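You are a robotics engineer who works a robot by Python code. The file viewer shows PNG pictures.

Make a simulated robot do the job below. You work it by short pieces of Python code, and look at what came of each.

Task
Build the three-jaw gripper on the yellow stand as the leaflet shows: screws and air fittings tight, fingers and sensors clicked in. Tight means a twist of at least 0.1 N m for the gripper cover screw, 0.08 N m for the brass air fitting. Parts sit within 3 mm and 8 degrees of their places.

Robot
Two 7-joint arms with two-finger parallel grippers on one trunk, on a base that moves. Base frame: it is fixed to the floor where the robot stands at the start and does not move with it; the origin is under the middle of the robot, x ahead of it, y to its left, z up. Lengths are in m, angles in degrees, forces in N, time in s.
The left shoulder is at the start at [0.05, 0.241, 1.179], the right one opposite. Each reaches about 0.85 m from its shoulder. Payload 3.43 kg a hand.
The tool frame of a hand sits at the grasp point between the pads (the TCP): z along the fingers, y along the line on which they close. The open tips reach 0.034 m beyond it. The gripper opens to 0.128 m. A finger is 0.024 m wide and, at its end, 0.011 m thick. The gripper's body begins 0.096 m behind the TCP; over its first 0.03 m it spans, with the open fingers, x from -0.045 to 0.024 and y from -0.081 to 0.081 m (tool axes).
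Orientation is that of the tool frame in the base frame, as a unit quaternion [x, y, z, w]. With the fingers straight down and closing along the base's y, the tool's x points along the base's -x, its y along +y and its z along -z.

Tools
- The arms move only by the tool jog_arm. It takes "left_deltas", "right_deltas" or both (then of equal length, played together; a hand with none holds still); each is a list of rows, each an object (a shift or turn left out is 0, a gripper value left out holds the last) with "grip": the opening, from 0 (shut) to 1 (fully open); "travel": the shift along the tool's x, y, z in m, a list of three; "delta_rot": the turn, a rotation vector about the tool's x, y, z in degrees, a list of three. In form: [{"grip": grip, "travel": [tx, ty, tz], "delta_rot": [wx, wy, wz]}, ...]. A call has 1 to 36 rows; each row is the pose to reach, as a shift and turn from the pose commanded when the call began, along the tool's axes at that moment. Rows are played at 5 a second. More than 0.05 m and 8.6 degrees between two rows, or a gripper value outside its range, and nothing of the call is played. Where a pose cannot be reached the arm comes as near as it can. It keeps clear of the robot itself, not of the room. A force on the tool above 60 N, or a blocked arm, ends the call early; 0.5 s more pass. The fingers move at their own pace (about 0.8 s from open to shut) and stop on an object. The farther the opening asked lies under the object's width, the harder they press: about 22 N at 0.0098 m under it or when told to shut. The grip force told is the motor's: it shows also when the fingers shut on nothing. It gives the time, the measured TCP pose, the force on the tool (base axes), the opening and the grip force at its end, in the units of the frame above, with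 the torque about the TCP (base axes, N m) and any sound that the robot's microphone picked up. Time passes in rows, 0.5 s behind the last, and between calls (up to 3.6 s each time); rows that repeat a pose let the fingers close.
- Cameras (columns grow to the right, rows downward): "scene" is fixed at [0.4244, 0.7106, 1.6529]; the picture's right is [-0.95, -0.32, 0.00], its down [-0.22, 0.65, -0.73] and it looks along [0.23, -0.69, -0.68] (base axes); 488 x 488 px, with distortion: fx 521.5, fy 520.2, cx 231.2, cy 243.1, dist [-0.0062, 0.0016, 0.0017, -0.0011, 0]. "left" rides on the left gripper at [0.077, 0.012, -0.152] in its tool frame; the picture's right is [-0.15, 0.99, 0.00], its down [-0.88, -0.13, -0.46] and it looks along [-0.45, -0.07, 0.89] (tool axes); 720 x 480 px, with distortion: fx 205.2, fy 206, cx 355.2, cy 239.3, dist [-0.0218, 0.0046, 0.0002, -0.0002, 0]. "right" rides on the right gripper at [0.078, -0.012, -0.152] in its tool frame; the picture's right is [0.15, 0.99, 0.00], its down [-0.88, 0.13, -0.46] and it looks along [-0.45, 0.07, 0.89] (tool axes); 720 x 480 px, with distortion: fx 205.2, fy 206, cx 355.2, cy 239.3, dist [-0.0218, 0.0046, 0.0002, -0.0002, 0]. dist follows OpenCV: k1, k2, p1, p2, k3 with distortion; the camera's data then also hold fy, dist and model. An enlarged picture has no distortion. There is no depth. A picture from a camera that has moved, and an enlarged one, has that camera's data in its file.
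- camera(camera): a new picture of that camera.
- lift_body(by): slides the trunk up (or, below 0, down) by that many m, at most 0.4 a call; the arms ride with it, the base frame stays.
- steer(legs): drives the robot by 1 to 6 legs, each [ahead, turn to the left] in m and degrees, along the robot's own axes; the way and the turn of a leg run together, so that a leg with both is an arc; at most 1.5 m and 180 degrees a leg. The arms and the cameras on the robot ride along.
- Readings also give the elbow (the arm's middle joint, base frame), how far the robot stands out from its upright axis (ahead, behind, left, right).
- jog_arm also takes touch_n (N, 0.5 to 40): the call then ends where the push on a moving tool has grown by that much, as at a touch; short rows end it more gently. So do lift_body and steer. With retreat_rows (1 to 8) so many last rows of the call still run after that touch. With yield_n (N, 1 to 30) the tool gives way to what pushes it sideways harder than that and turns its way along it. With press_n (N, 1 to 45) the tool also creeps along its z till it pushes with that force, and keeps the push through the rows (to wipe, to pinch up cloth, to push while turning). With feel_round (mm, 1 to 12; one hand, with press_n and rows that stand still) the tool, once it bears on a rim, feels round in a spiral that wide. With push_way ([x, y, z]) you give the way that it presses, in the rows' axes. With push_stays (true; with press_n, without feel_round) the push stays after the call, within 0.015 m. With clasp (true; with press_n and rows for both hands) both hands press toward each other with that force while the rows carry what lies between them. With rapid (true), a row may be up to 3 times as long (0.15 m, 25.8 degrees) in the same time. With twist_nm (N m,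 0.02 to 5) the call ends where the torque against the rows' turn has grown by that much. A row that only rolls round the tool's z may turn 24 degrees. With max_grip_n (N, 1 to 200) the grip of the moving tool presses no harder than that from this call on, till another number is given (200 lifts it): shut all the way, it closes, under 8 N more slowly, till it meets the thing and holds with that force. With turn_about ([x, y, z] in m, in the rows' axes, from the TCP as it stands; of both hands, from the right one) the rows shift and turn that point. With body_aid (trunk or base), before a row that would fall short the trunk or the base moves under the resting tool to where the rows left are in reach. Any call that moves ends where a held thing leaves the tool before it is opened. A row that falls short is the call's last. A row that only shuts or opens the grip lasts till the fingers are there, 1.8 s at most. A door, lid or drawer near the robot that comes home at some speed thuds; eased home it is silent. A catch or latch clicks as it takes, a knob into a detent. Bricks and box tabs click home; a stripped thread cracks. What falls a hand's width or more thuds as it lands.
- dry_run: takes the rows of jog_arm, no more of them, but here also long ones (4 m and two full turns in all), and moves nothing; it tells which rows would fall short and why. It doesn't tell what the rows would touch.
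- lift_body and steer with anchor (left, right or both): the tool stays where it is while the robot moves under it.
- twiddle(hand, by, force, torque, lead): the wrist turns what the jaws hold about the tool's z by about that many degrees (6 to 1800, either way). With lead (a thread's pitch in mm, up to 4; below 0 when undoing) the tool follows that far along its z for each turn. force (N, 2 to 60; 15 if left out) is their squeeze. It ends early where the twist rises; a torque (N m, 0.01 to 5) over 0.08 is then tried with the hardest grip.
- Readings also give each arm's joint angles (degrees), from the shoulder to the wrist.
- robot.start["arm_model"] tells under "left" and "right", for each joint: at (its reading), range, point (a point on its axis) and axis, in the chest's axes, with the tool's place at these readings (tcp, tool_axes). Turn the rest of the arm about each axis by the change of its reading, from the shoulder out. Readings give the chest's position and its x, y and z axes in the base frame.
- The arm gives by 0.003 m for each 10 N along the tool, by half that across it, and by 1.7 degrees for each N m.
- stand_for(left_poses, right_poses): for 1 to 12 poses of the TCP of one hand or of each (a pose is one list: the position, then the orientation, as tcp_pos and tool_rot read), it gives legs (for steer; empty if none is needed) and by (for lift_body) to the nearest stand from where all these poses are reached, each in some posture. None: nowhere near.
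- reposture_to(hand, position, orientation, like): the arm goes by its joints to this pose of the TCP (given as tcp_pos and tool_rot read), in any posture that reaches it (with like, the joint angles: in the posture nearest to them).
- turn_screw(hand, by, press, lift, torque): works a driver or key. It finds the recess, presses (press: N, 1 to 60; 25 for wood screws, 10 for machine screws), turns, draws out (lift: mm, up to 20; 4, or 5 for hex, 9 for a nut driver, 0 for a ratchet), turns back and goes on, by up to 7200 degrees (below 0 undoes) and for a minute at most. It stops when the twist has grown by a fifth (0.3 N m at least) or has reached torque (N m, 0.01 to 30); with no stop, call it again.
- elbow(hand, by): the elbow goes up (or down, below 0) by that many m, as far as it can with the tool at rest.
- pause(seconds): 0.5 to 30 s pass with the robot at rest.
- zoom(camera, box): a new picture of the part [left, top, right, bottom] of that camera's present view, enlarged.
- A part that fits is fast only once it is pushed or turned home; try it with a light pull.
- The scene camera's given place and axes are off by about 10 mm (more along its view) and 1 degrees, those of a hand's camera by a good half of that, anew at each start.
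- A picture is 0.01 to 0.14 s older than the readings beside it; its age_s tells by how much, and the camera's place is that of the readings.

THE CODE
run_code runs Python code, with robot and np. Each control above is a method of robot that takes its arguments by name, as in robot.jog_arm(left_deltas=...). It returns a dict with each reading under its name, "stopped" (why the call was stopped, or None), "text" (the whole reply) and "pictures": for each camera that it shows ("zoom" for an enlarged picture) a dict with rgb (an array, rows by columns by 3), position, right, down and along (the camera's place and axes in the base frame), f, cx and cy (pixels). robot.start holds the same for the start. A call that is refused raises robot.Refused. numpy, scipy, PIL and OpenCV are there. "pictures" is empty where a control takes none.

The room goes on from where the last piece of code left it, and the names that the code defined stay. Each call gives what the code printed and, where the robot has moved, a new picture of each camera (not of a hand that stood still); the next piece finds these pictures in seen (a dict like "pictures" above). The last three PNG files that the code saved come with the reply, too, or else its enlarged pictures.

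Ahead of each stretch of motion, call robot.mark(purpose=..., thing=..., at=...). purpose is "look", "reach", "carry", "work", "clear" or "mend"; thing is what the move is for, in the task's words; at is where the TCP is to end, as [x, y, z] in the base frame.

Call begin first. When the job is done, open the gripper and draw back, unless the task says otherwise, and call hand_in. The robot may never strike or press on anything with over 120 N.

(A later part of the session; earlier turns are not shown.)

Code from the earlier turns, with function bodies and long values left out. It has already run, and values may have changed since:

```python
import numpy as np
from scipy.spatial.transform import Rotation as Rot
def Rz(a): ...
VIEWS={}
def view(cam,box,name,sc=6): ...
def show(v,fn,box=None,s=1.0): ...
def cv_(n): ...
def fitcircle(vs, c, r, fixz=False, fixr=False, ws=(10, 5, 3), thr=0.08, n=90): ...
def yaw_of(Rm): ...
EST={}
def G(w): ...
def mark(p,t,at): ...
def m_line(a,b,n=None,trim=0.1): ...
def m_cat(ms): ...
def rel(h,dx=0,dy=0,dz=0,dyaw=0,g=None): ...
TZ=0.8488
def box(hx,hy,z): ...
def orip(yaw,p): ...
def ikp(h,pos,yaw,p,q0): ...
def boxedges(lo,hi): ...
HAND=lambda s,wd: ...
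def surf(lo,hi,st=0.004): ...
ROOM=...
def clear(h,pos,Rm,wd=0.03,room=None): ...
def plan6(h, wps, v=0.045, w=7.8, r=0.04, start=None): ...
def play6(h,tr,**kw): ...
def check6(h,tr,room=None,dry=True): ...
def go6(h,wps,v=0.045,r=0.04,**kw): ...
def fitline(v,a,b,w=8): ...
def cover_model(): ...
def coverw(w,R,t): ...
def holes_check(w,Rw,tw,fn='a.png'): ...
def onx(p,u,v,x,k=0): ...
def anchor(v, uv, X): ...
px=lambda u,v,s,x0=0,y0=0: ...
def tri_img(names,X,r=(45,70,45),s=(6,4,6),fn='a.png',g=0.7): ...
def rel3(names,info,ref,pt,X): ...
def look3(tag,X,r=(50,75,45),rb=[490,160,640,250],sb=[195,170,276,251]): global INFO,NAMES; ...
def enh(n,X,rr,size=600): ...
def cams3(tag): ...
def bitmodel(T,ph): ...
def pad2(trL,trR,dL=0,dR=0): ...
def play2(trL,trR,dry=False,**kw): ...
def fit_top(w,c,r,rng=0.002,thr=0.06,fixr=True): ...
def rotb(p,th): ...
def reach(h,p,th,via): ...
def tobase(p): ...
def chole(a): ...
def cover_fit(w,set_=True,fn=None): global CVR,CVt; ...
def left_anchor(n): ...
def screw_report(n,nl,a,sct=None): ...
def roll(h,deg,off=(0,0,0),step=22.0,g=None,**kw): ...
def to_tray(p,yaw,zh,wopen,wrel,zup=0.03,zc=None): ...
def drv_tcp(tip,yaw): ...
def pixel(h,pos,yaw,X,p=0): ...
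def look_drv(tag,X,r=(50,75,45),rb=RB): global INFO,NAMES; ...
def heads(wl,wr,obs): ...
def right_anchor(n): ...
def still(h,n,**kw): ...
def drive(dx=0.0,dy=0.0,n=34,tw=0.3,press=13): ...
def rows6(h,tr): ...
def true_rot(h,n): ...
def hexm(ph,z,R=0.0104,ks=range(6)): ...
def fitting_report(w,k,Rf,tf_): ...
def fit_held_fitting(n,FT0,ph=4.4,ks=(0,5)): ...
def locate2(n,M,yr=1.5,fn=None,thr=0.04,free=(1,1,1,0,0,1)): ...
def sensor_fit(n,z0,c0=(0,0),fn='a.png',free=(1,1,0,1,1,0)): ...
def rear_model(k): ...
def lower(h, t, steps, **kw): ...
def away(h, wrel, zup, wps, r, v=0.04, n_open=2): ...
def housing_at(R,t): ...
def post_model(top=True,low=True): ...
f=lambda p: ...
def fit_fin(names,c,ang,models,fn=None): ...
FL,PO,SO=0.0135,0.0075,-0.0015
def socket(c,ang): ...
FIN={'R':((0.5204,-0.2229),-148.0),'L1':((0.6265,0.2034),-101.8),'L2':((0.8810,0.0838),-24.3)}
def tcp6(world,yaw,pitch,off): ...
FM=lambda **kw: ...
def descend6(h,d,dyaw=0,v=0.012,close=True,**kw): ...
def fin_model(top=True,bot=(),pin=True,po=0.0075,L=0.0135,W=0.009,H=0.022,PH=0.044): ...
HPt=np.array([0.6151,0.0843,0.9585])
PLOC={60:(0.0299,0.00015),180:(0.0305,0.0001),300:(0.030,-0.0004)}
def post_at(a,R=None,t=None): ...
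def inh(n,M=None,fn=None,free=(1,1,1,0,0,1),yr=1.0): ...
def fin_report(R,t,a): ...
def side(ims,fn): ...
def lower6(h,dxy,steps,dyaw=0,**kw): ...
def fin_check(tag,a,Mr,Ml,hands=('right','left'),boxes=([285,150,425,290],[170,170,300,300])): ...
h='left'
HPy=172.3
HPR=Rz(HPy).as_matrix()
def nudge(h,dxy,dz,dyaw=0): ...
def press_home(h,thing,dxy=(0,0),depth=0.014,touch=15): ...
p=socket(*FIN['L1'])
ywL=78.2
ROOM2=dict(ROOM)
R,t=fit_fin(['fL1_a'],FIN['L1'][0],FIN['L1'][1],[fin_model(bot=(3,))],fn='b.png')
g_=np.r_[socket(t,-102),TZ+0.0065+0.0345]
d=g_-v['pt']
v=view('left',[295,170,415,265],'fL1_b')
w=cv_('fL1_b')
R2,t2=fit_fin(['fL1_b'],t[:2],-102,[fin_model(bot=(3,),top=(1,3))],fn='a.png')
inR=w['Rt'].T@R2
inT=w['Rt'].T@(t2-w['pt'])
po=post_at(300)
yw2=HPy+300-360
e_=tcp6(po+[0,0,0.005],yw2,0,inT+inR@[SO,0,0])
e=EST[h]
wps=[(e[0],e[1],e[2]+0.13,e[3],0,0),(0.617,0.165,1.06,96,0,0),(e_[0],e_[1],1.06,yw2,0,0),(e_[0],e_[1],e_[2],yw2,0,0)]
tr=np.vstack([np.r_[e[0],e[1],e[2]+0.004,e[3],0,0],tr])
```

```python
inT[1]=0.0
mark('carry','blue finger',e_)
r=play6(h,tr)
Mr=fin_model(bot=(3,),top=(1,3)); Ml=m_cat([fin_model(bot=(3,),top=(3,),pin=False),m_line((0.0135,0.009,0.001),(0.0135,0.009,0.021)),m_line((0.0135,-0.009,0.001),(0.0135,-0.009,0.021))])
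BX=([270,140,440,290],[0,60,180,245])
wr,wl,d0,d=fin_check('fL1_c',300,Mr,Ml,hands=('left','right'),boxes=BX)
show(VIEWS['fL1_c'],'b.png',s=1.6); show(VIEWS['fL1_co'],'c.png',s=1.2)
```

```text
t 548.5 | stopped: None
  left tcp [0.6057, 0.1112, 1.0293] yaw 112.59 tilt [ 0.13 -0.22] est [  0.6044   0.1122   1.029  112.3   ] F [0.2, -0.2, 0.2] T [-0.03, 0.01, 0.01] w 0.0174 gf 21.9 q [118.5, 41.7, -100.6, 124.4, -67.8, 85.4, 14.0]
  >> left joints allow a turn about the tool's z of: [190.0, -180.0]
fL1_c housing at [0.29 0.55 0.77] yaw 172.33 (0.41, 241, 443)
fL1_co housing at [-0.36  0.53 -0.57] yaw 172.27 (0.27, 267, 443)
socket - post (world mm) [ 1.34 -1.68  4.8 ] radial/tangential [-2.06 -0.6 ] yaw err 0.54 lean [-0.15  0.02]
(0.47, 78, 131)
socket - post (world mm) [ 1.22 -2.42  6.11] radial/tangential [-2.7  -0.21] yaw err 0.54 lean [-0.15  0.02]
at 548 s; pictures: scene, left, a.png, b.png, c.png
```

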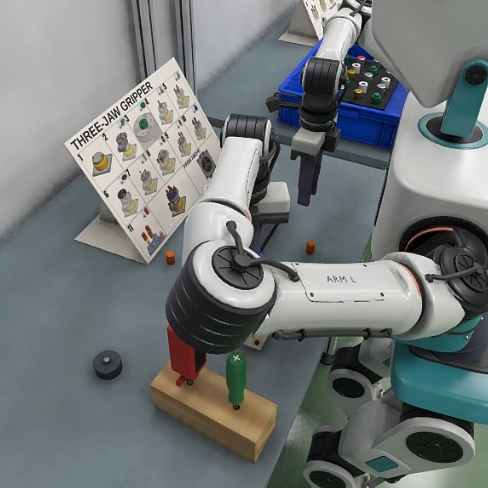

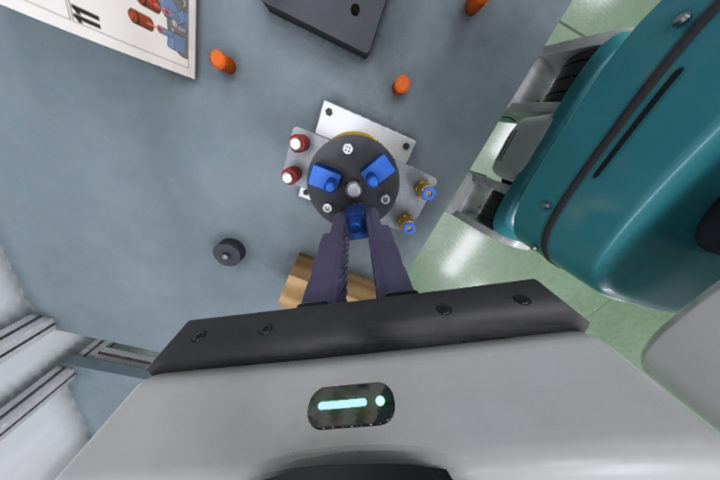

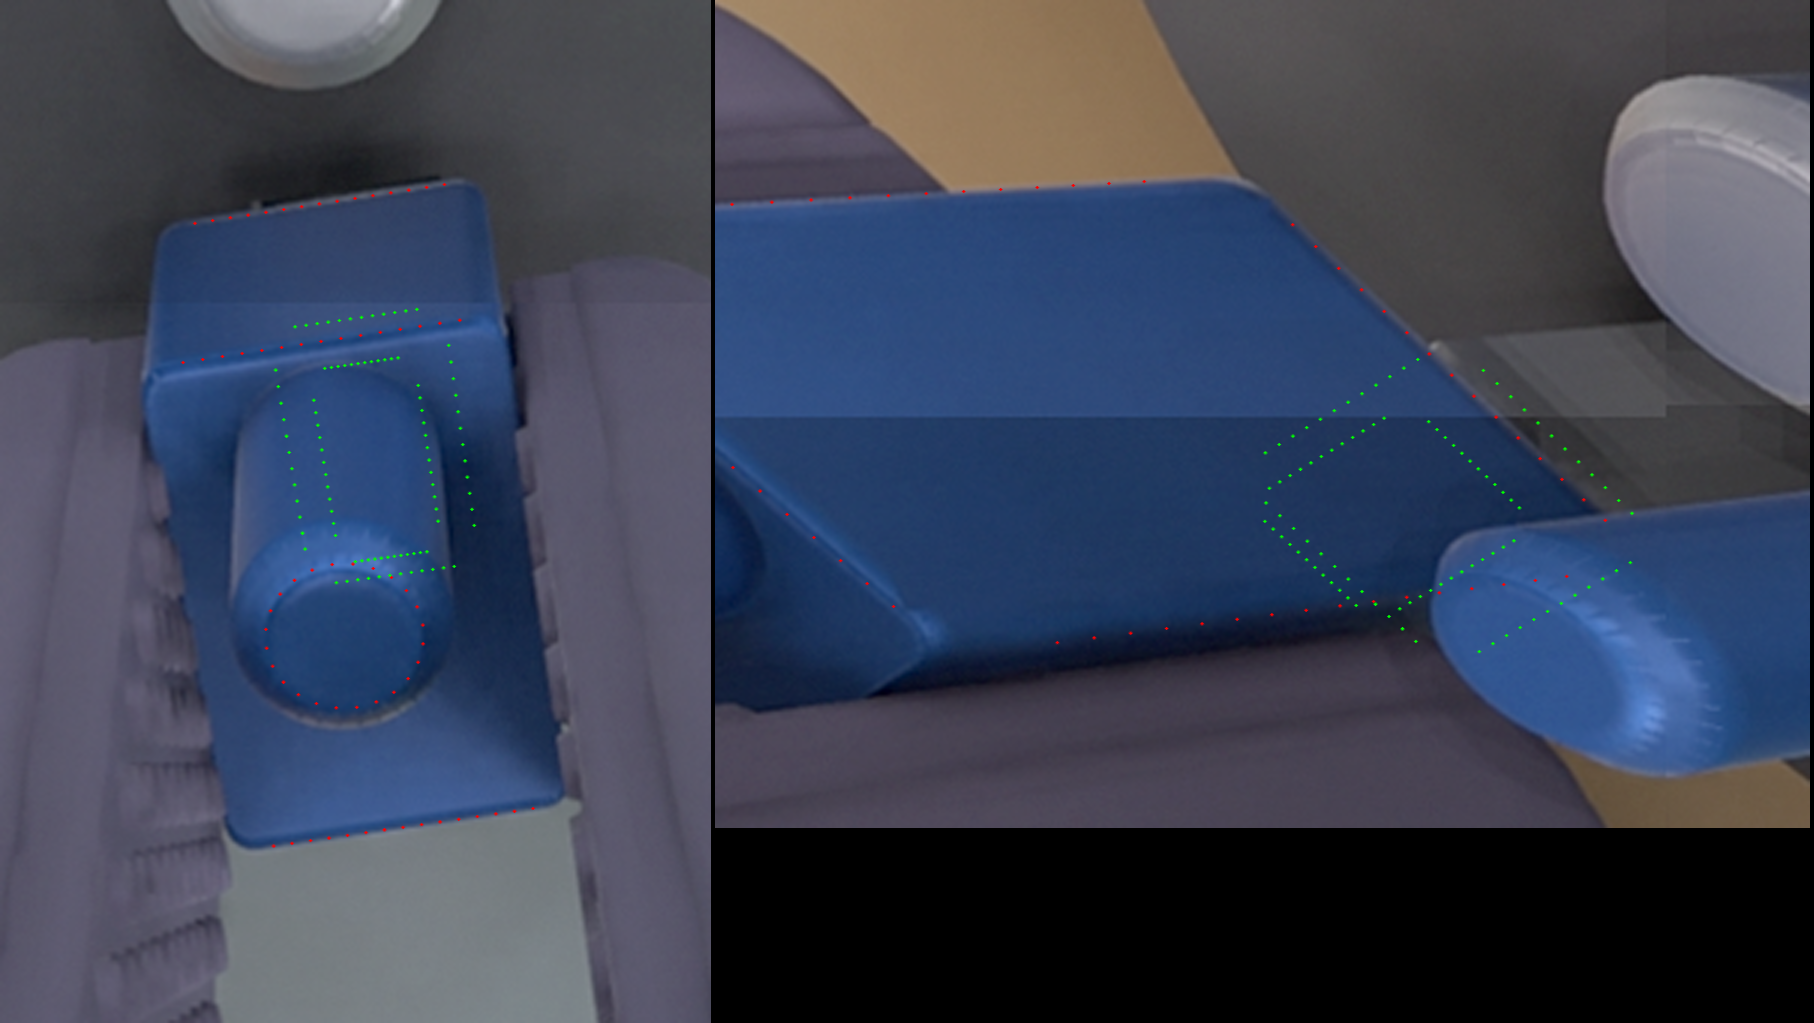

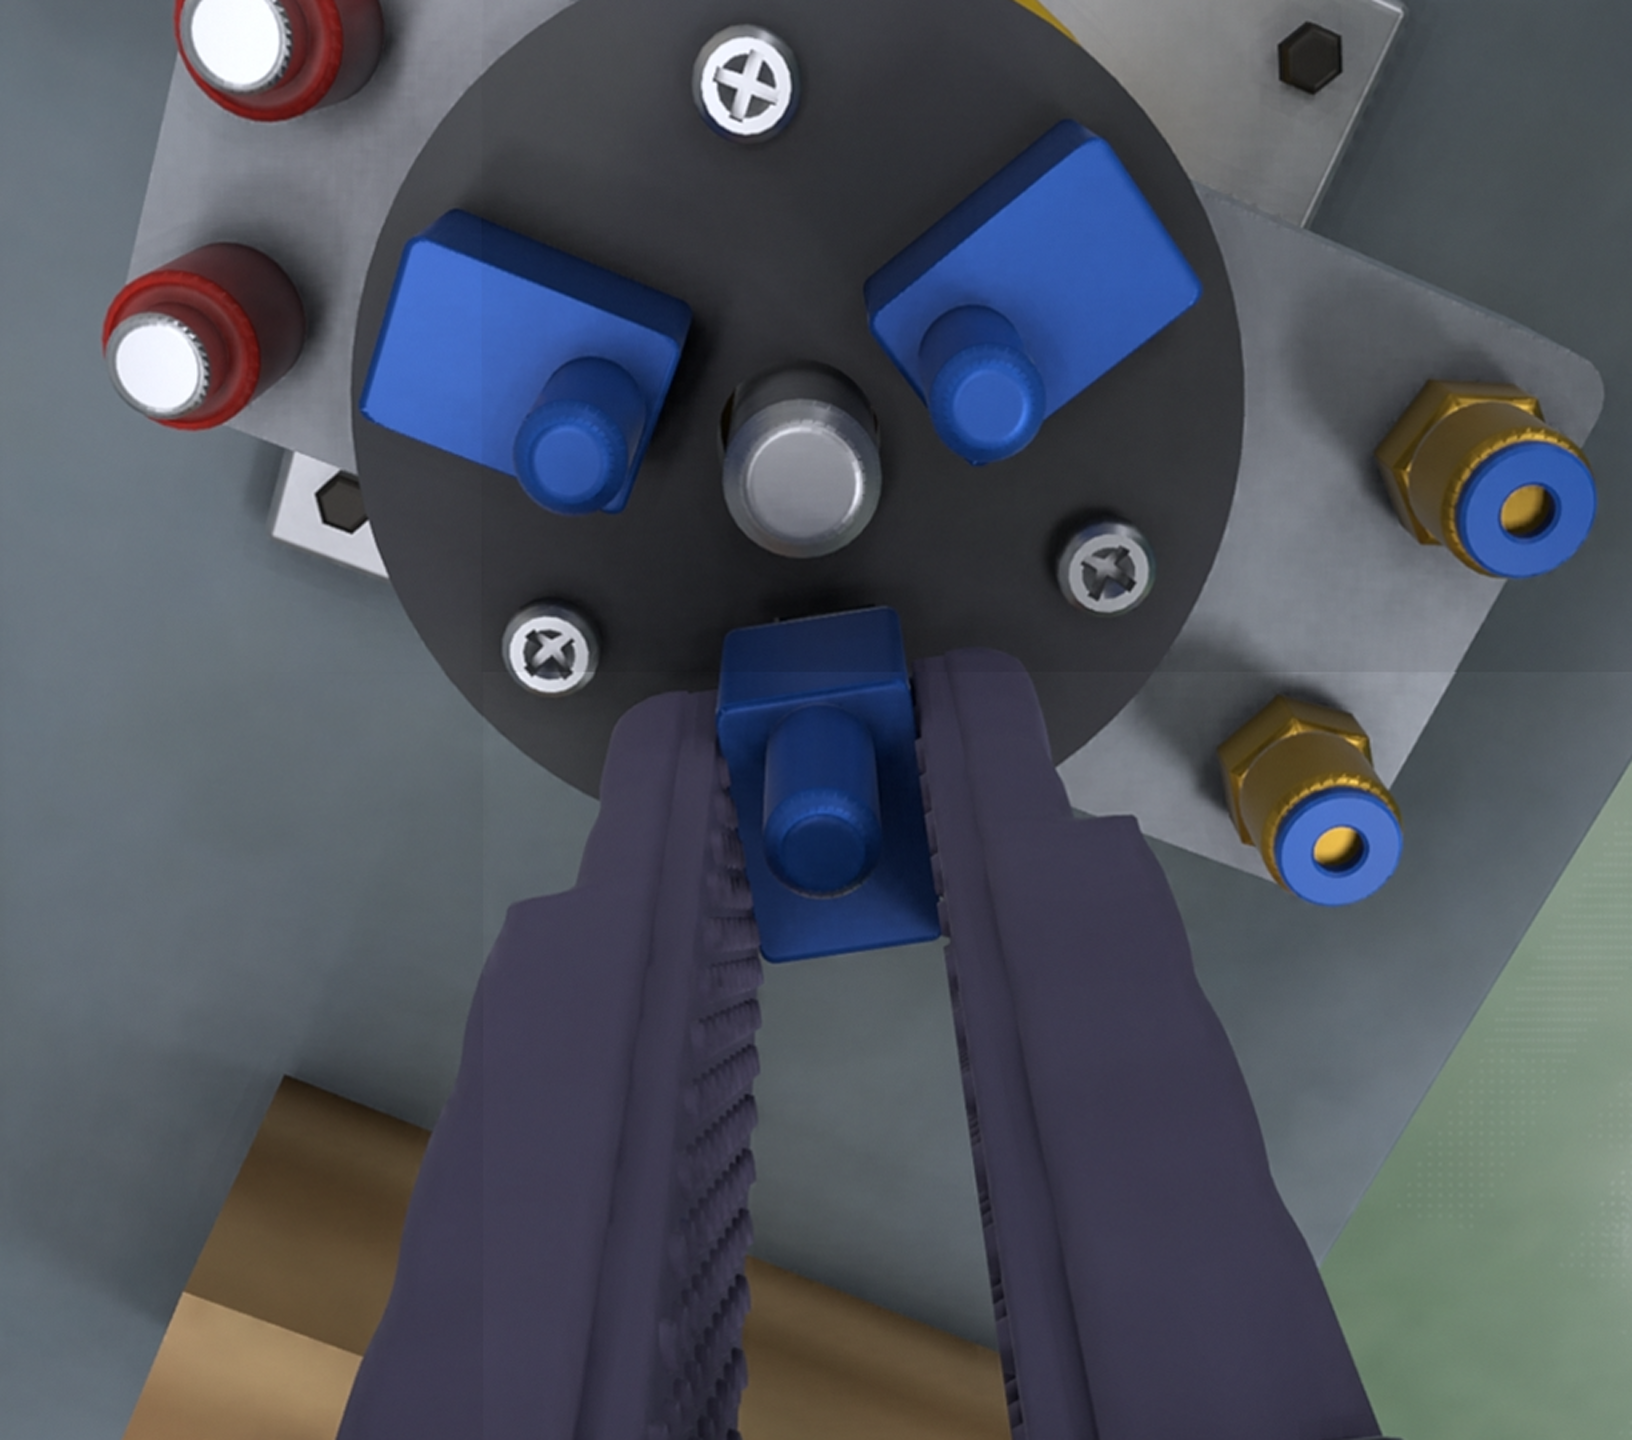

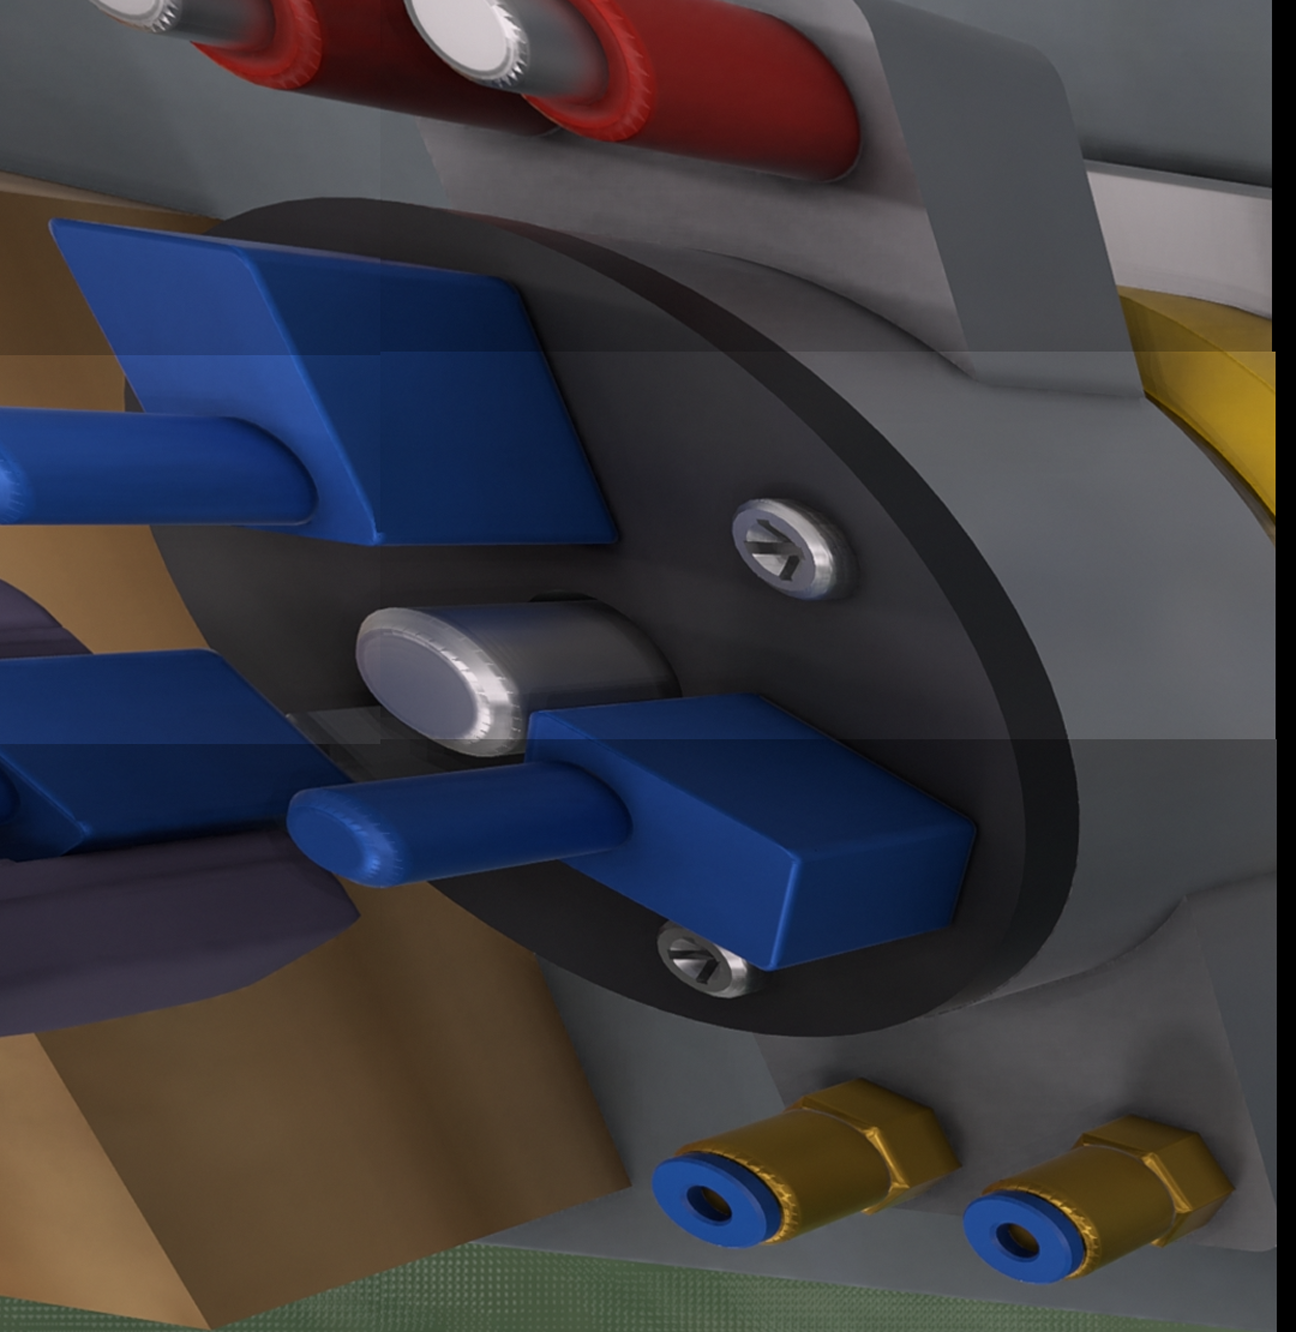

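```python
mark('carry','blue finger',EST[h][:3]+[-0.0006,0.0011,-0.021])
r=nudge(h,(-0.0006,0.0011),0.0038,-0.3)
wr,wl,d0,d=fin_check('fL1_d',300,Mr,Ml,hands=('left','right'),boxes=BX)
```

```text
t 549.5 | stopped: None
  left tcp [0.6038, 0.1131, 1.0271] yaw 112.59 tilt [ 0.13 -0.22] est [  0.6038   0.1133   1.0252 112.    ] F [-0.1, 0.6, -0.7] T [0.0, 0.0, 0.03] w 0.0174 gf 21.4 q [118.1, 42.2, -100.9, 124.9, -68.4, 85.1, 14.0]
  >> left joints allow a turn about the tool's z of: [190.0, -180.0]
fL1_d housing at [-0.41  0.87  1.33] yaw 172.43 (0.54, 233, 443)
fL1_do housing at [-0.1   0.71 -0.2 ] yaw 172.27 (0.25, 267, 443)
socket - post (world mm) [0.49 0.1  1.03] radial/tangential [-0.09 -0.49] yaw err 0.42 lean [-0.26  0.  ]
(0.64, 73, 131)
socket - post (world mm) [0.43 0.1  1.94] radial/tangential [-0.07 -0.44] yaw err 0.42 lean [-0.26  0.  ]
at 550 s; pictures: scene, left, a.png
```

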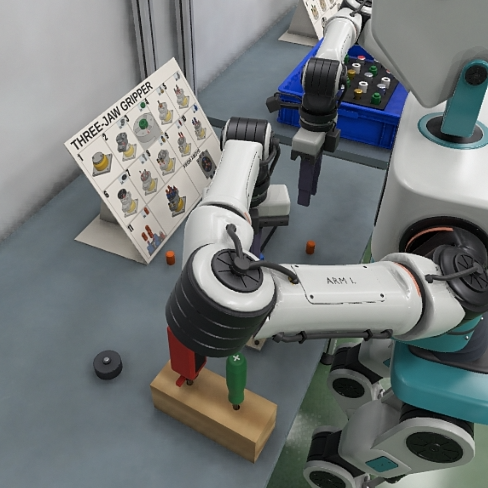

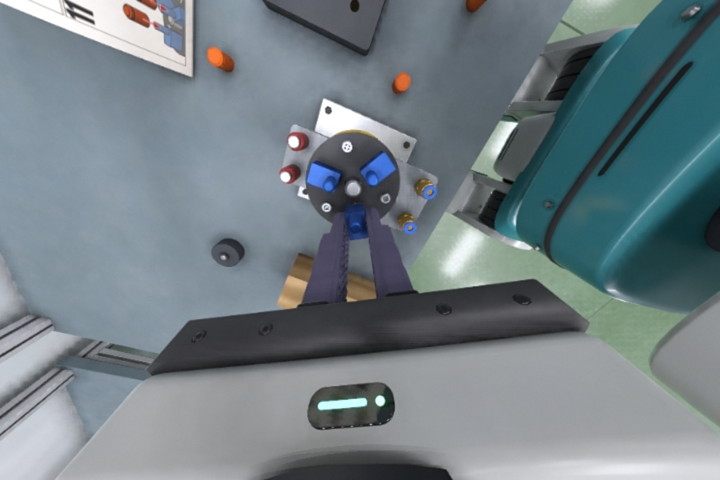

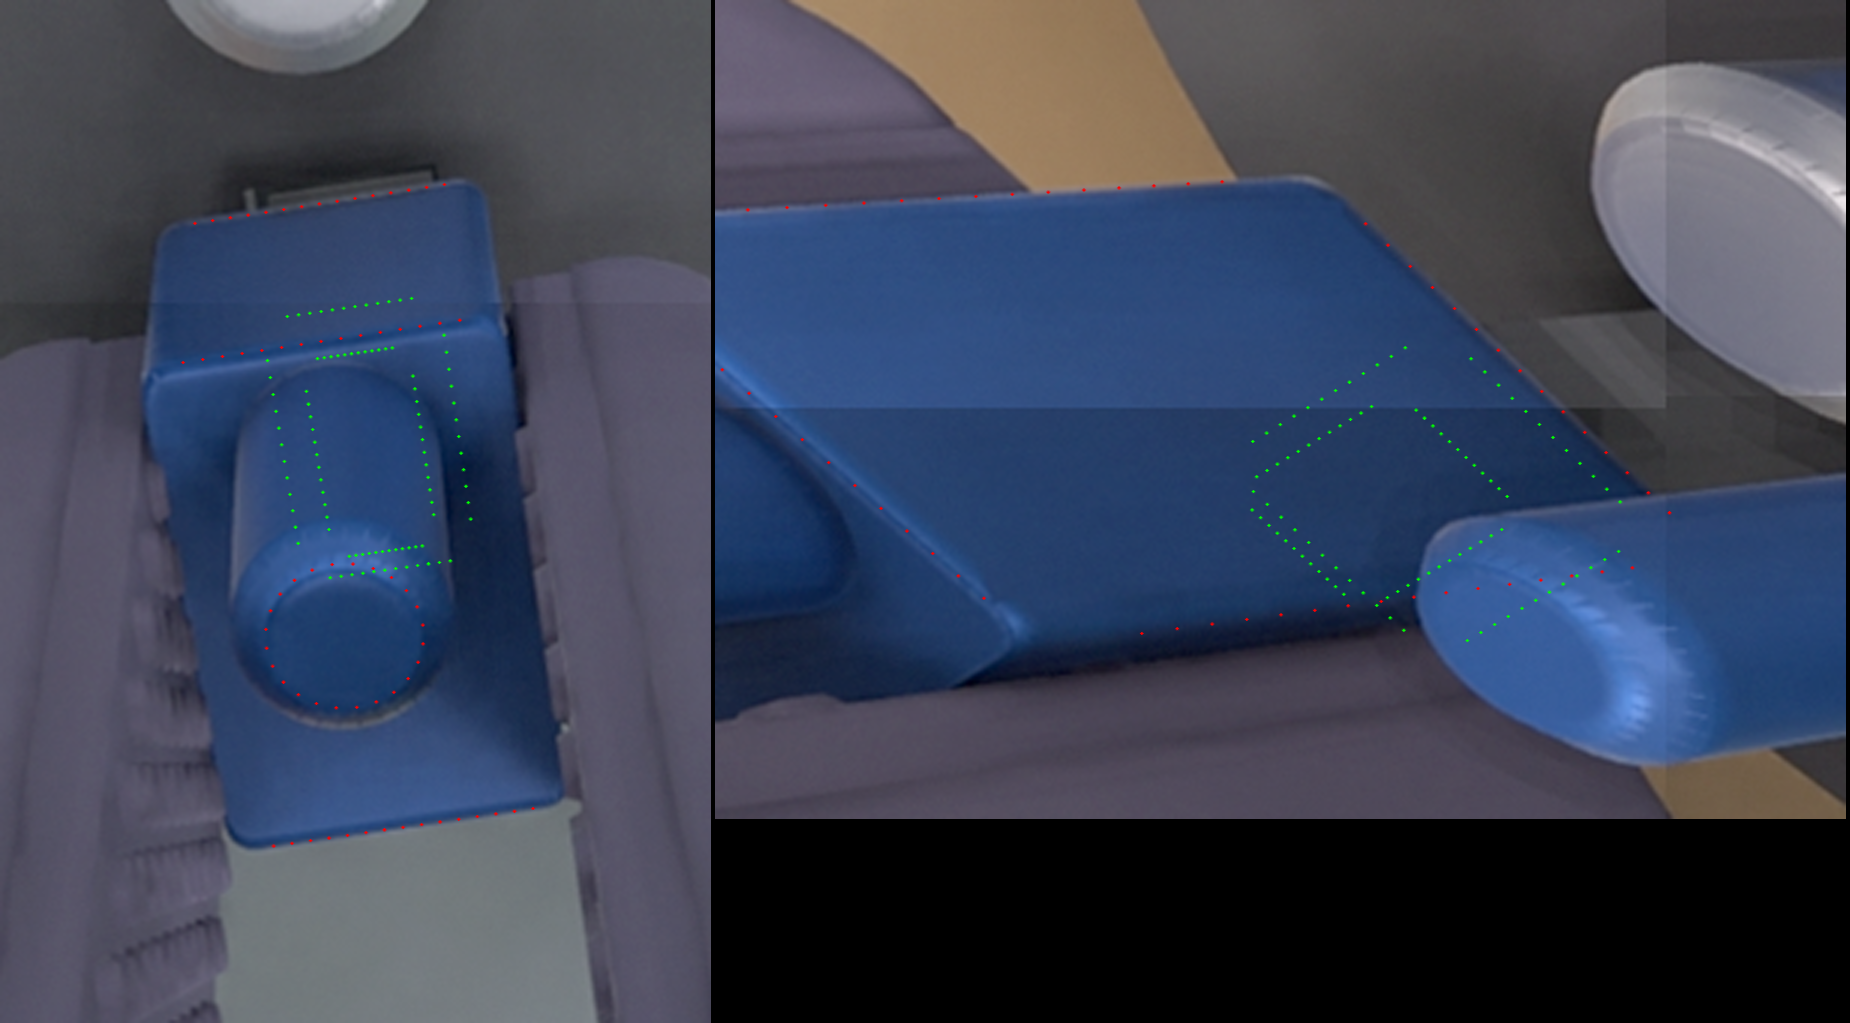

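```python
mark('carry','blue finger',EST[h][:3]+[-0.0003,0,-0.017])
r=lower6(h,(-0.0003,0),[0.0008,0.0018,0.003,0.0045,0.006,0.008,0.010,0.012,0.0135],touch_n=5)
if not r['stopped']:
    r=press_home(h,'blue finger')
wr,wl,d0,d=fin_check('fL1_e',300,Mr,Ml,hands=('left','right'),boxes=([265,115,455,270],BX[1]))
show(VIEWS['fL1_e'],'b.png',s=1.4)
```

```text
t 551.8 | stopped: None
  left tcp [0.6021, 0.114, 1.011] yaw 112.59 tilt [ 0.13 -0.22] est [  0.6035   0.1133   1.0117 112.    ] F [-0.4, 0.0, -0.5] T [0.01, -0.05, 0.03] w 0.0174 gf 22.1 q [116.6, 42.3, -101.9, 126.1, -70.6, 83.8, 14.8]
  >> left joints allow a turn about the tool's z of: [190.0, -180.0]
t 554.3 | stopped: stopped in row 10 (left hand): the force on the tool changed by as much as was asked; the commanded pose now lies on the row's line, as far along as the tool got
  left tcp [0.6032, 0.1142, 1.0093] yaw 112.43 tilt [-0.16 -0.03] est [  0.6035   0.1133   1.0093 112.    ] F [-0.5, 0.5, 0.8] T [0.0, 0.04, 0.0] w 0.0174 gf 21.9 q [116.0, 42.4, -102.0, 125.9, -71.0, 83.7, 14.6]
  >> left joints allow a turn about the tool's z of: [190.0, -180.0]
  >> heard: snap
  >> stopped in row 10 (left hand): the force on the tool changed by as much as was asked; the commanded pose now lies on the row's line, as far along as the tool got
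t 555.9 | stopped: stopped in row 6 (left hand): the force on the tool changed by as much as was asked; the commanded pose now lies on the row's line, as far along as the tool got
  left tcp [0.604, 0.1118, 1.008] yaw 112.43 tilt [-0.16 -0.03] est [  0.6035   0.1133   1.0093 112.    ] F [0.1, 0.3, -1.3] T [0.0, 0.03, 0.0] w 0.0174 gf 22.0 q [116.0, 42.2, -101.9, 125.8, -71.0, 83.7, 14.7]
  >> left joints allow a turn about the tool's z of: [190.0, -180.0]
  >> stopped in row 6 (left hand): the force on the tool changed by as much as was asked; the commanded pose now lies on the row's line, as far along as the tool got
fL1_e housing at [-0.07 -0.26  0.7 ] yaw 172.36 (0.43, 281, 443)
fL1_eo housing at [-0.13  0.56 -0.2 ] yaw 172.28 (0.26, 263, 443)
socket - post (world mm) [ -0.02   0.05 -16.24] radial/tangential [ 0.05 -0.  ] yaw err 0.43 lean [0.05 0.07]
(0.64, 73, 131)
socket - post (world mm) [  0.02  -0.04 -15.81] radial/tangential [-0.04 -0.01] yaw err 0.43 lean [0.05 0.07]
at 556 s; pictures: scene, left, a.png, b.png
```

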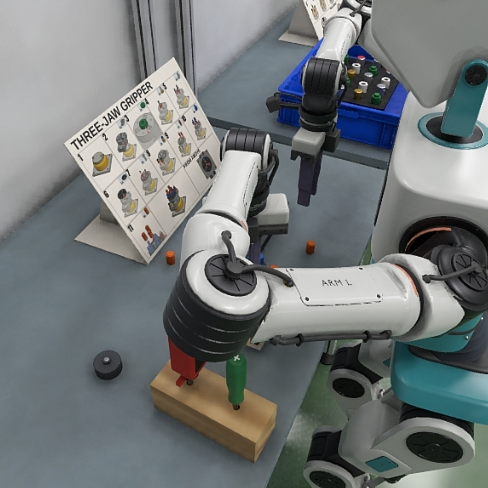

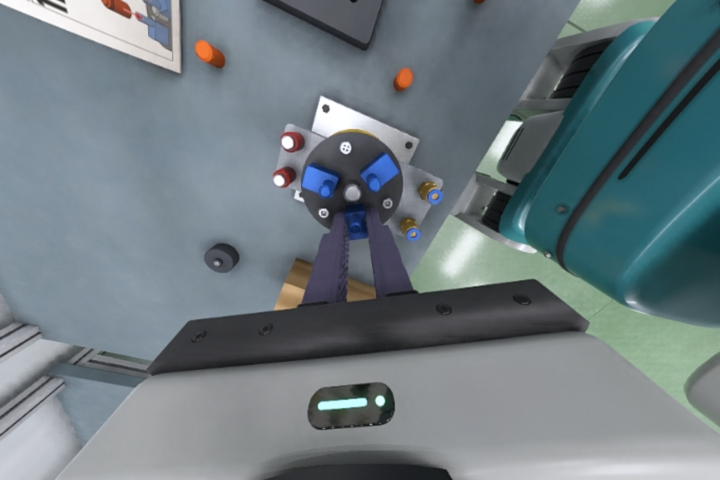

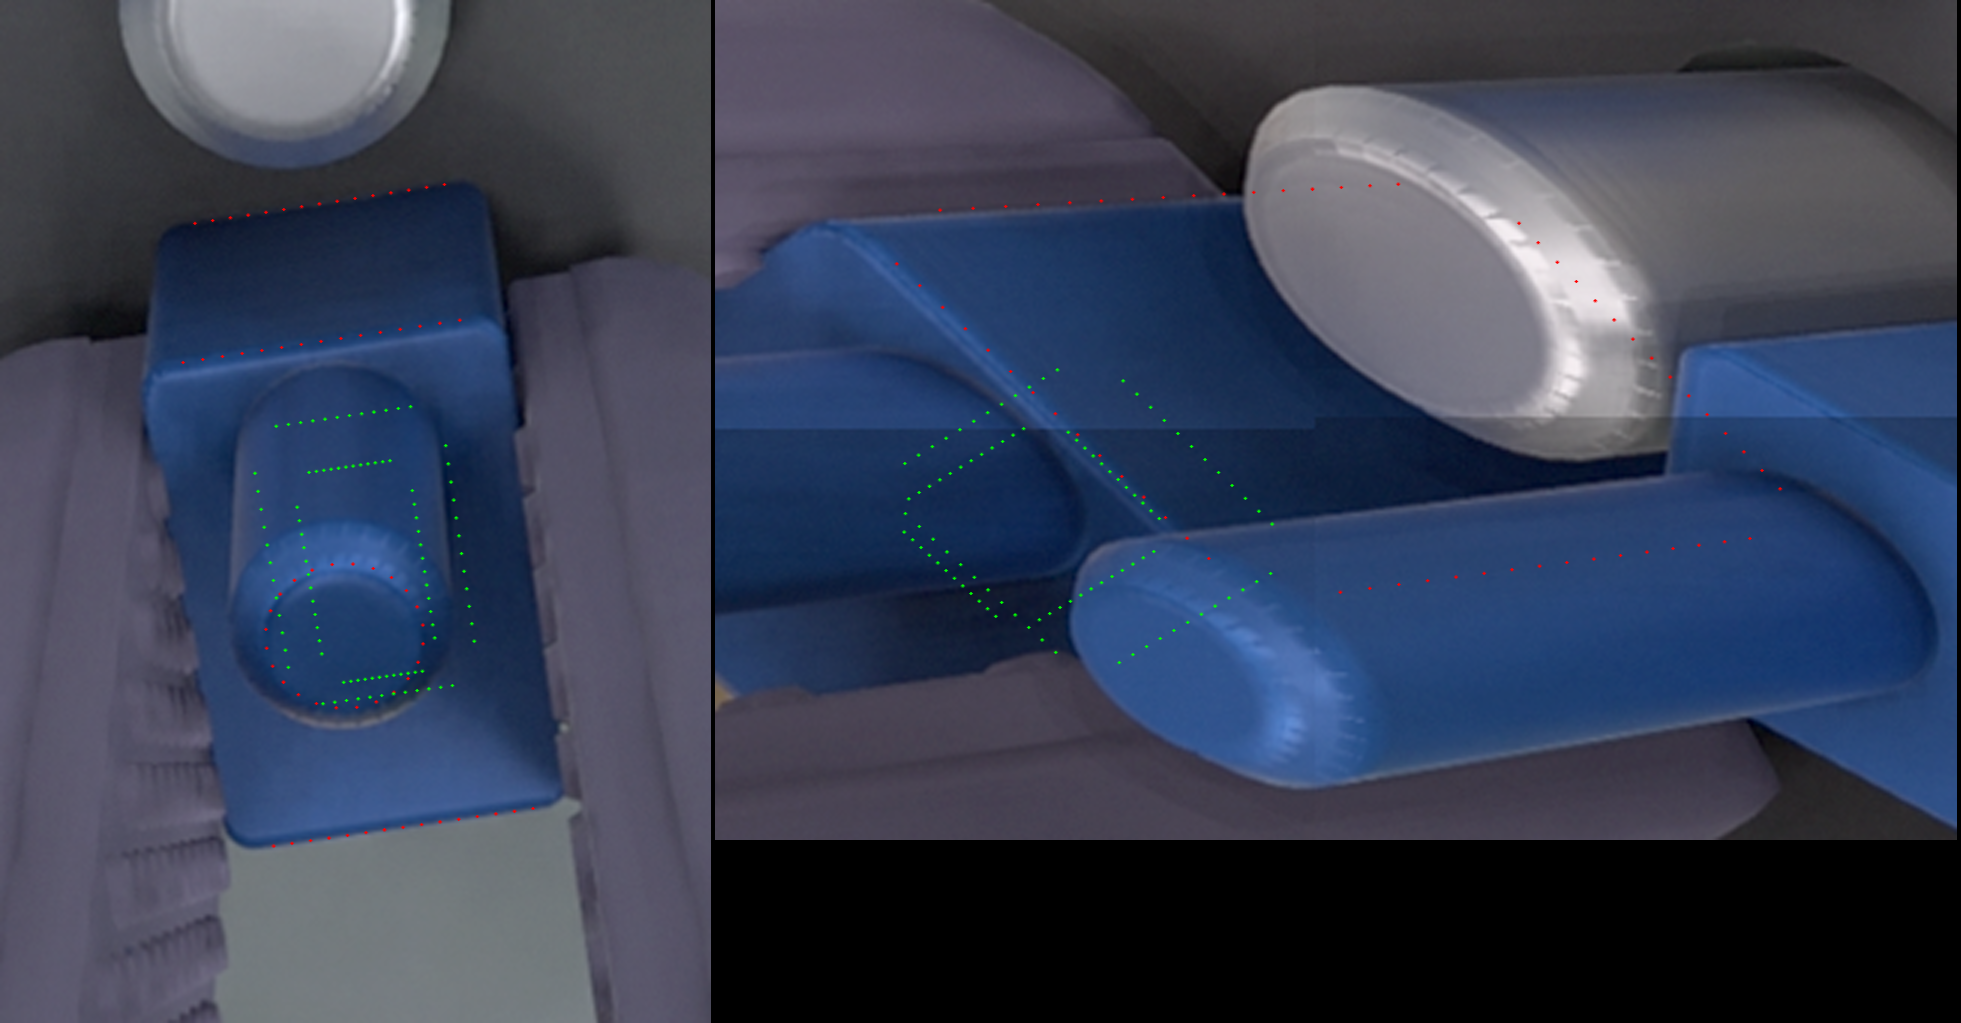

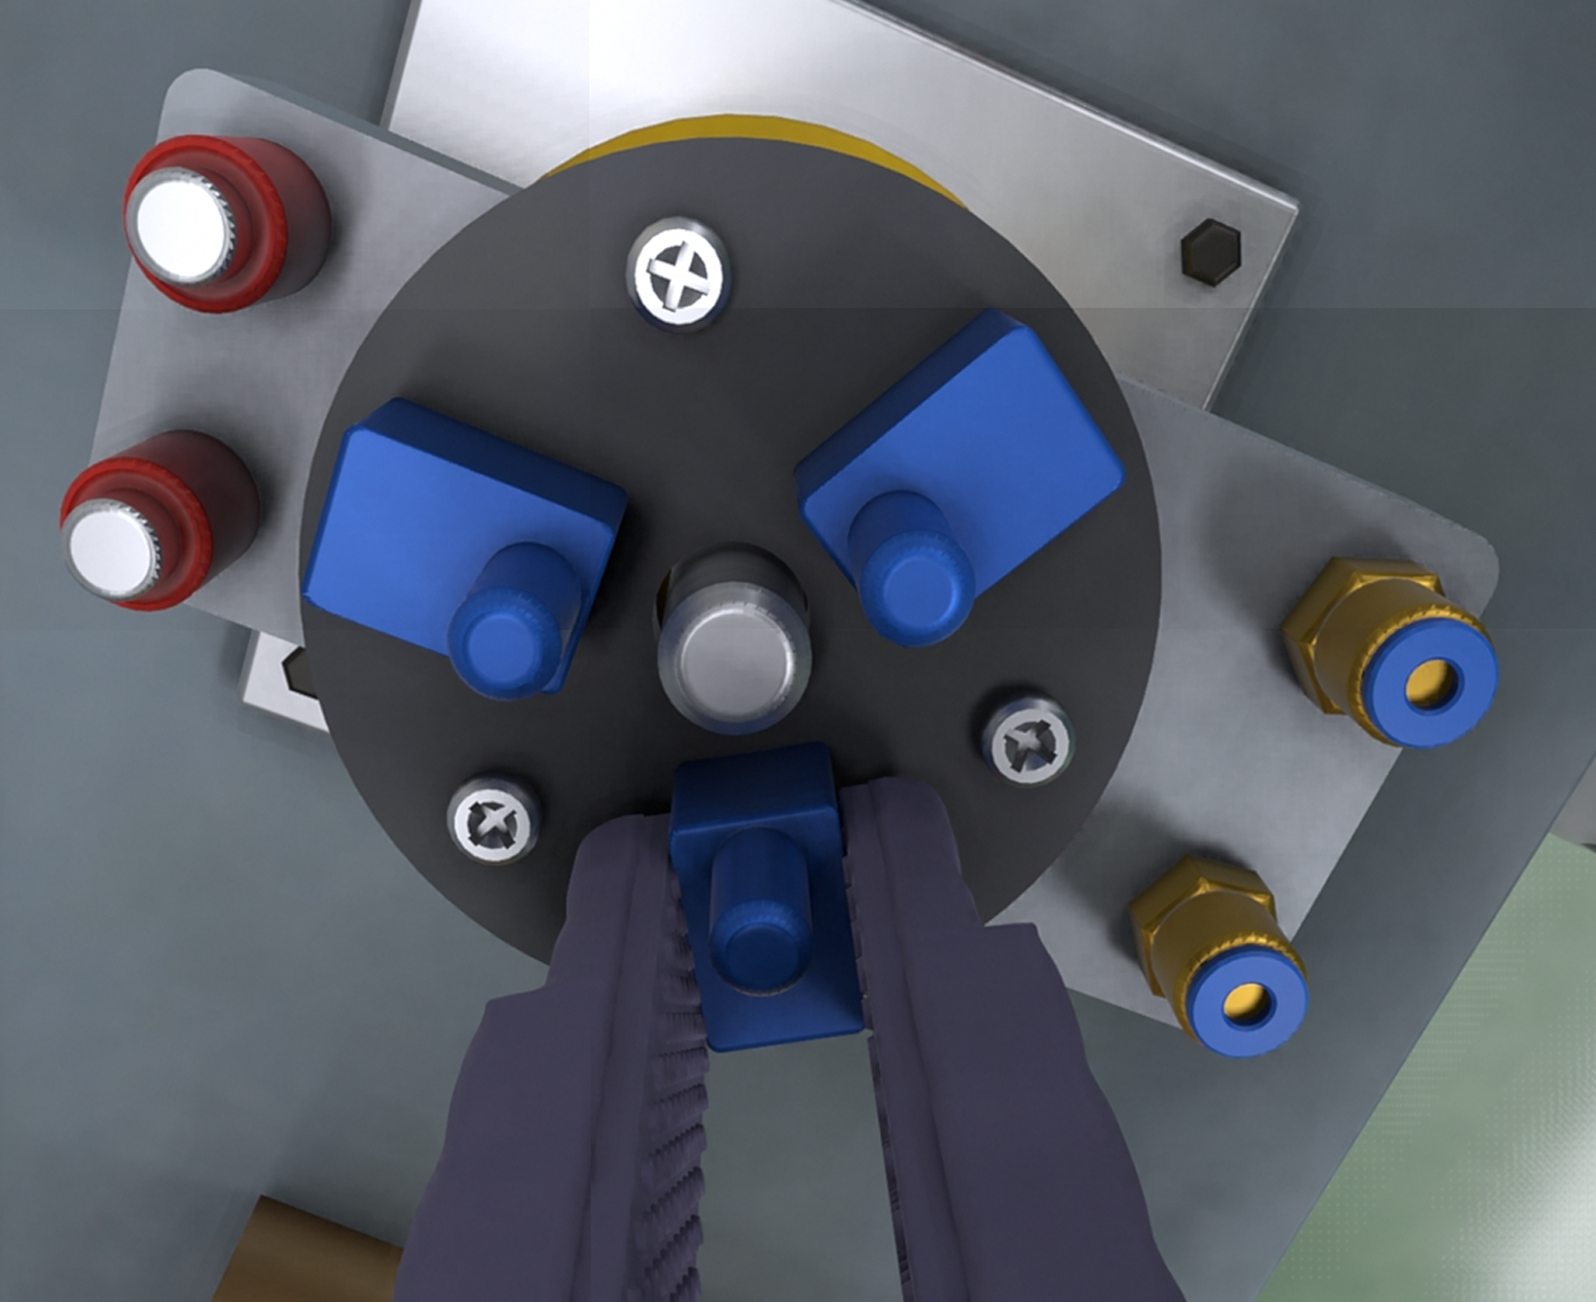

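```python
PIN={}
for a in (60,180,300):
    c=HPt+HPR@Rz(a).as_matrix()@np.array([PLOC[a][0]-0.009,PLOC[a][1],0.008+0.0445])
    x,q,n=fit_top(wr,c,0.0032,rng=0.0015,thr=0.03,fixr=False)
    # rim of the chamfer
    x2,q2,n2=fitcircle([(wr,(0,360))],c-[0,0,0.002],0.005,fixz=True,ws=(5,3,2),thr=0.04)
    print(a,c.round(4),((x[:3]-c)*1000).round(2),x[3].round(4),q,((x2[:3]-c)*1000).round(2),x2[3].round(4),q2); PIN[a]=c
v=view('left',[380,55,430,105],'tip1_l'); show(v,'a.png',s=3)
v=view('right',[240,150,350,225],'tips_r'); show(v,'b.png',s=2.5)
v=view('scene',[150,235,200,280],'tip3_s'); show(v,'c.png',s=3)
```

```text
60 [0.6024 0.0677 1.011 ] [ 0.17  0.39 -0.  ] 0.0033 0.42 [ 0.13  0.27 -2.  ] 0.005 0.17
180 [0.6364 0.0815 1.011 ] [-0.19 -0.5   0.  ] 0.0032 0.26 [ 0.13 -0.33 -2.  ] 0.005 0.23
300 [0.6075 0.1039 1.011 ] [-0.05  0.55  0.  ] 0.0033 0.26 [ 0.26  0.11 -2.  ] 0.0048 0.42
at 556 s; pictures: a.png, b.png, c.png
```

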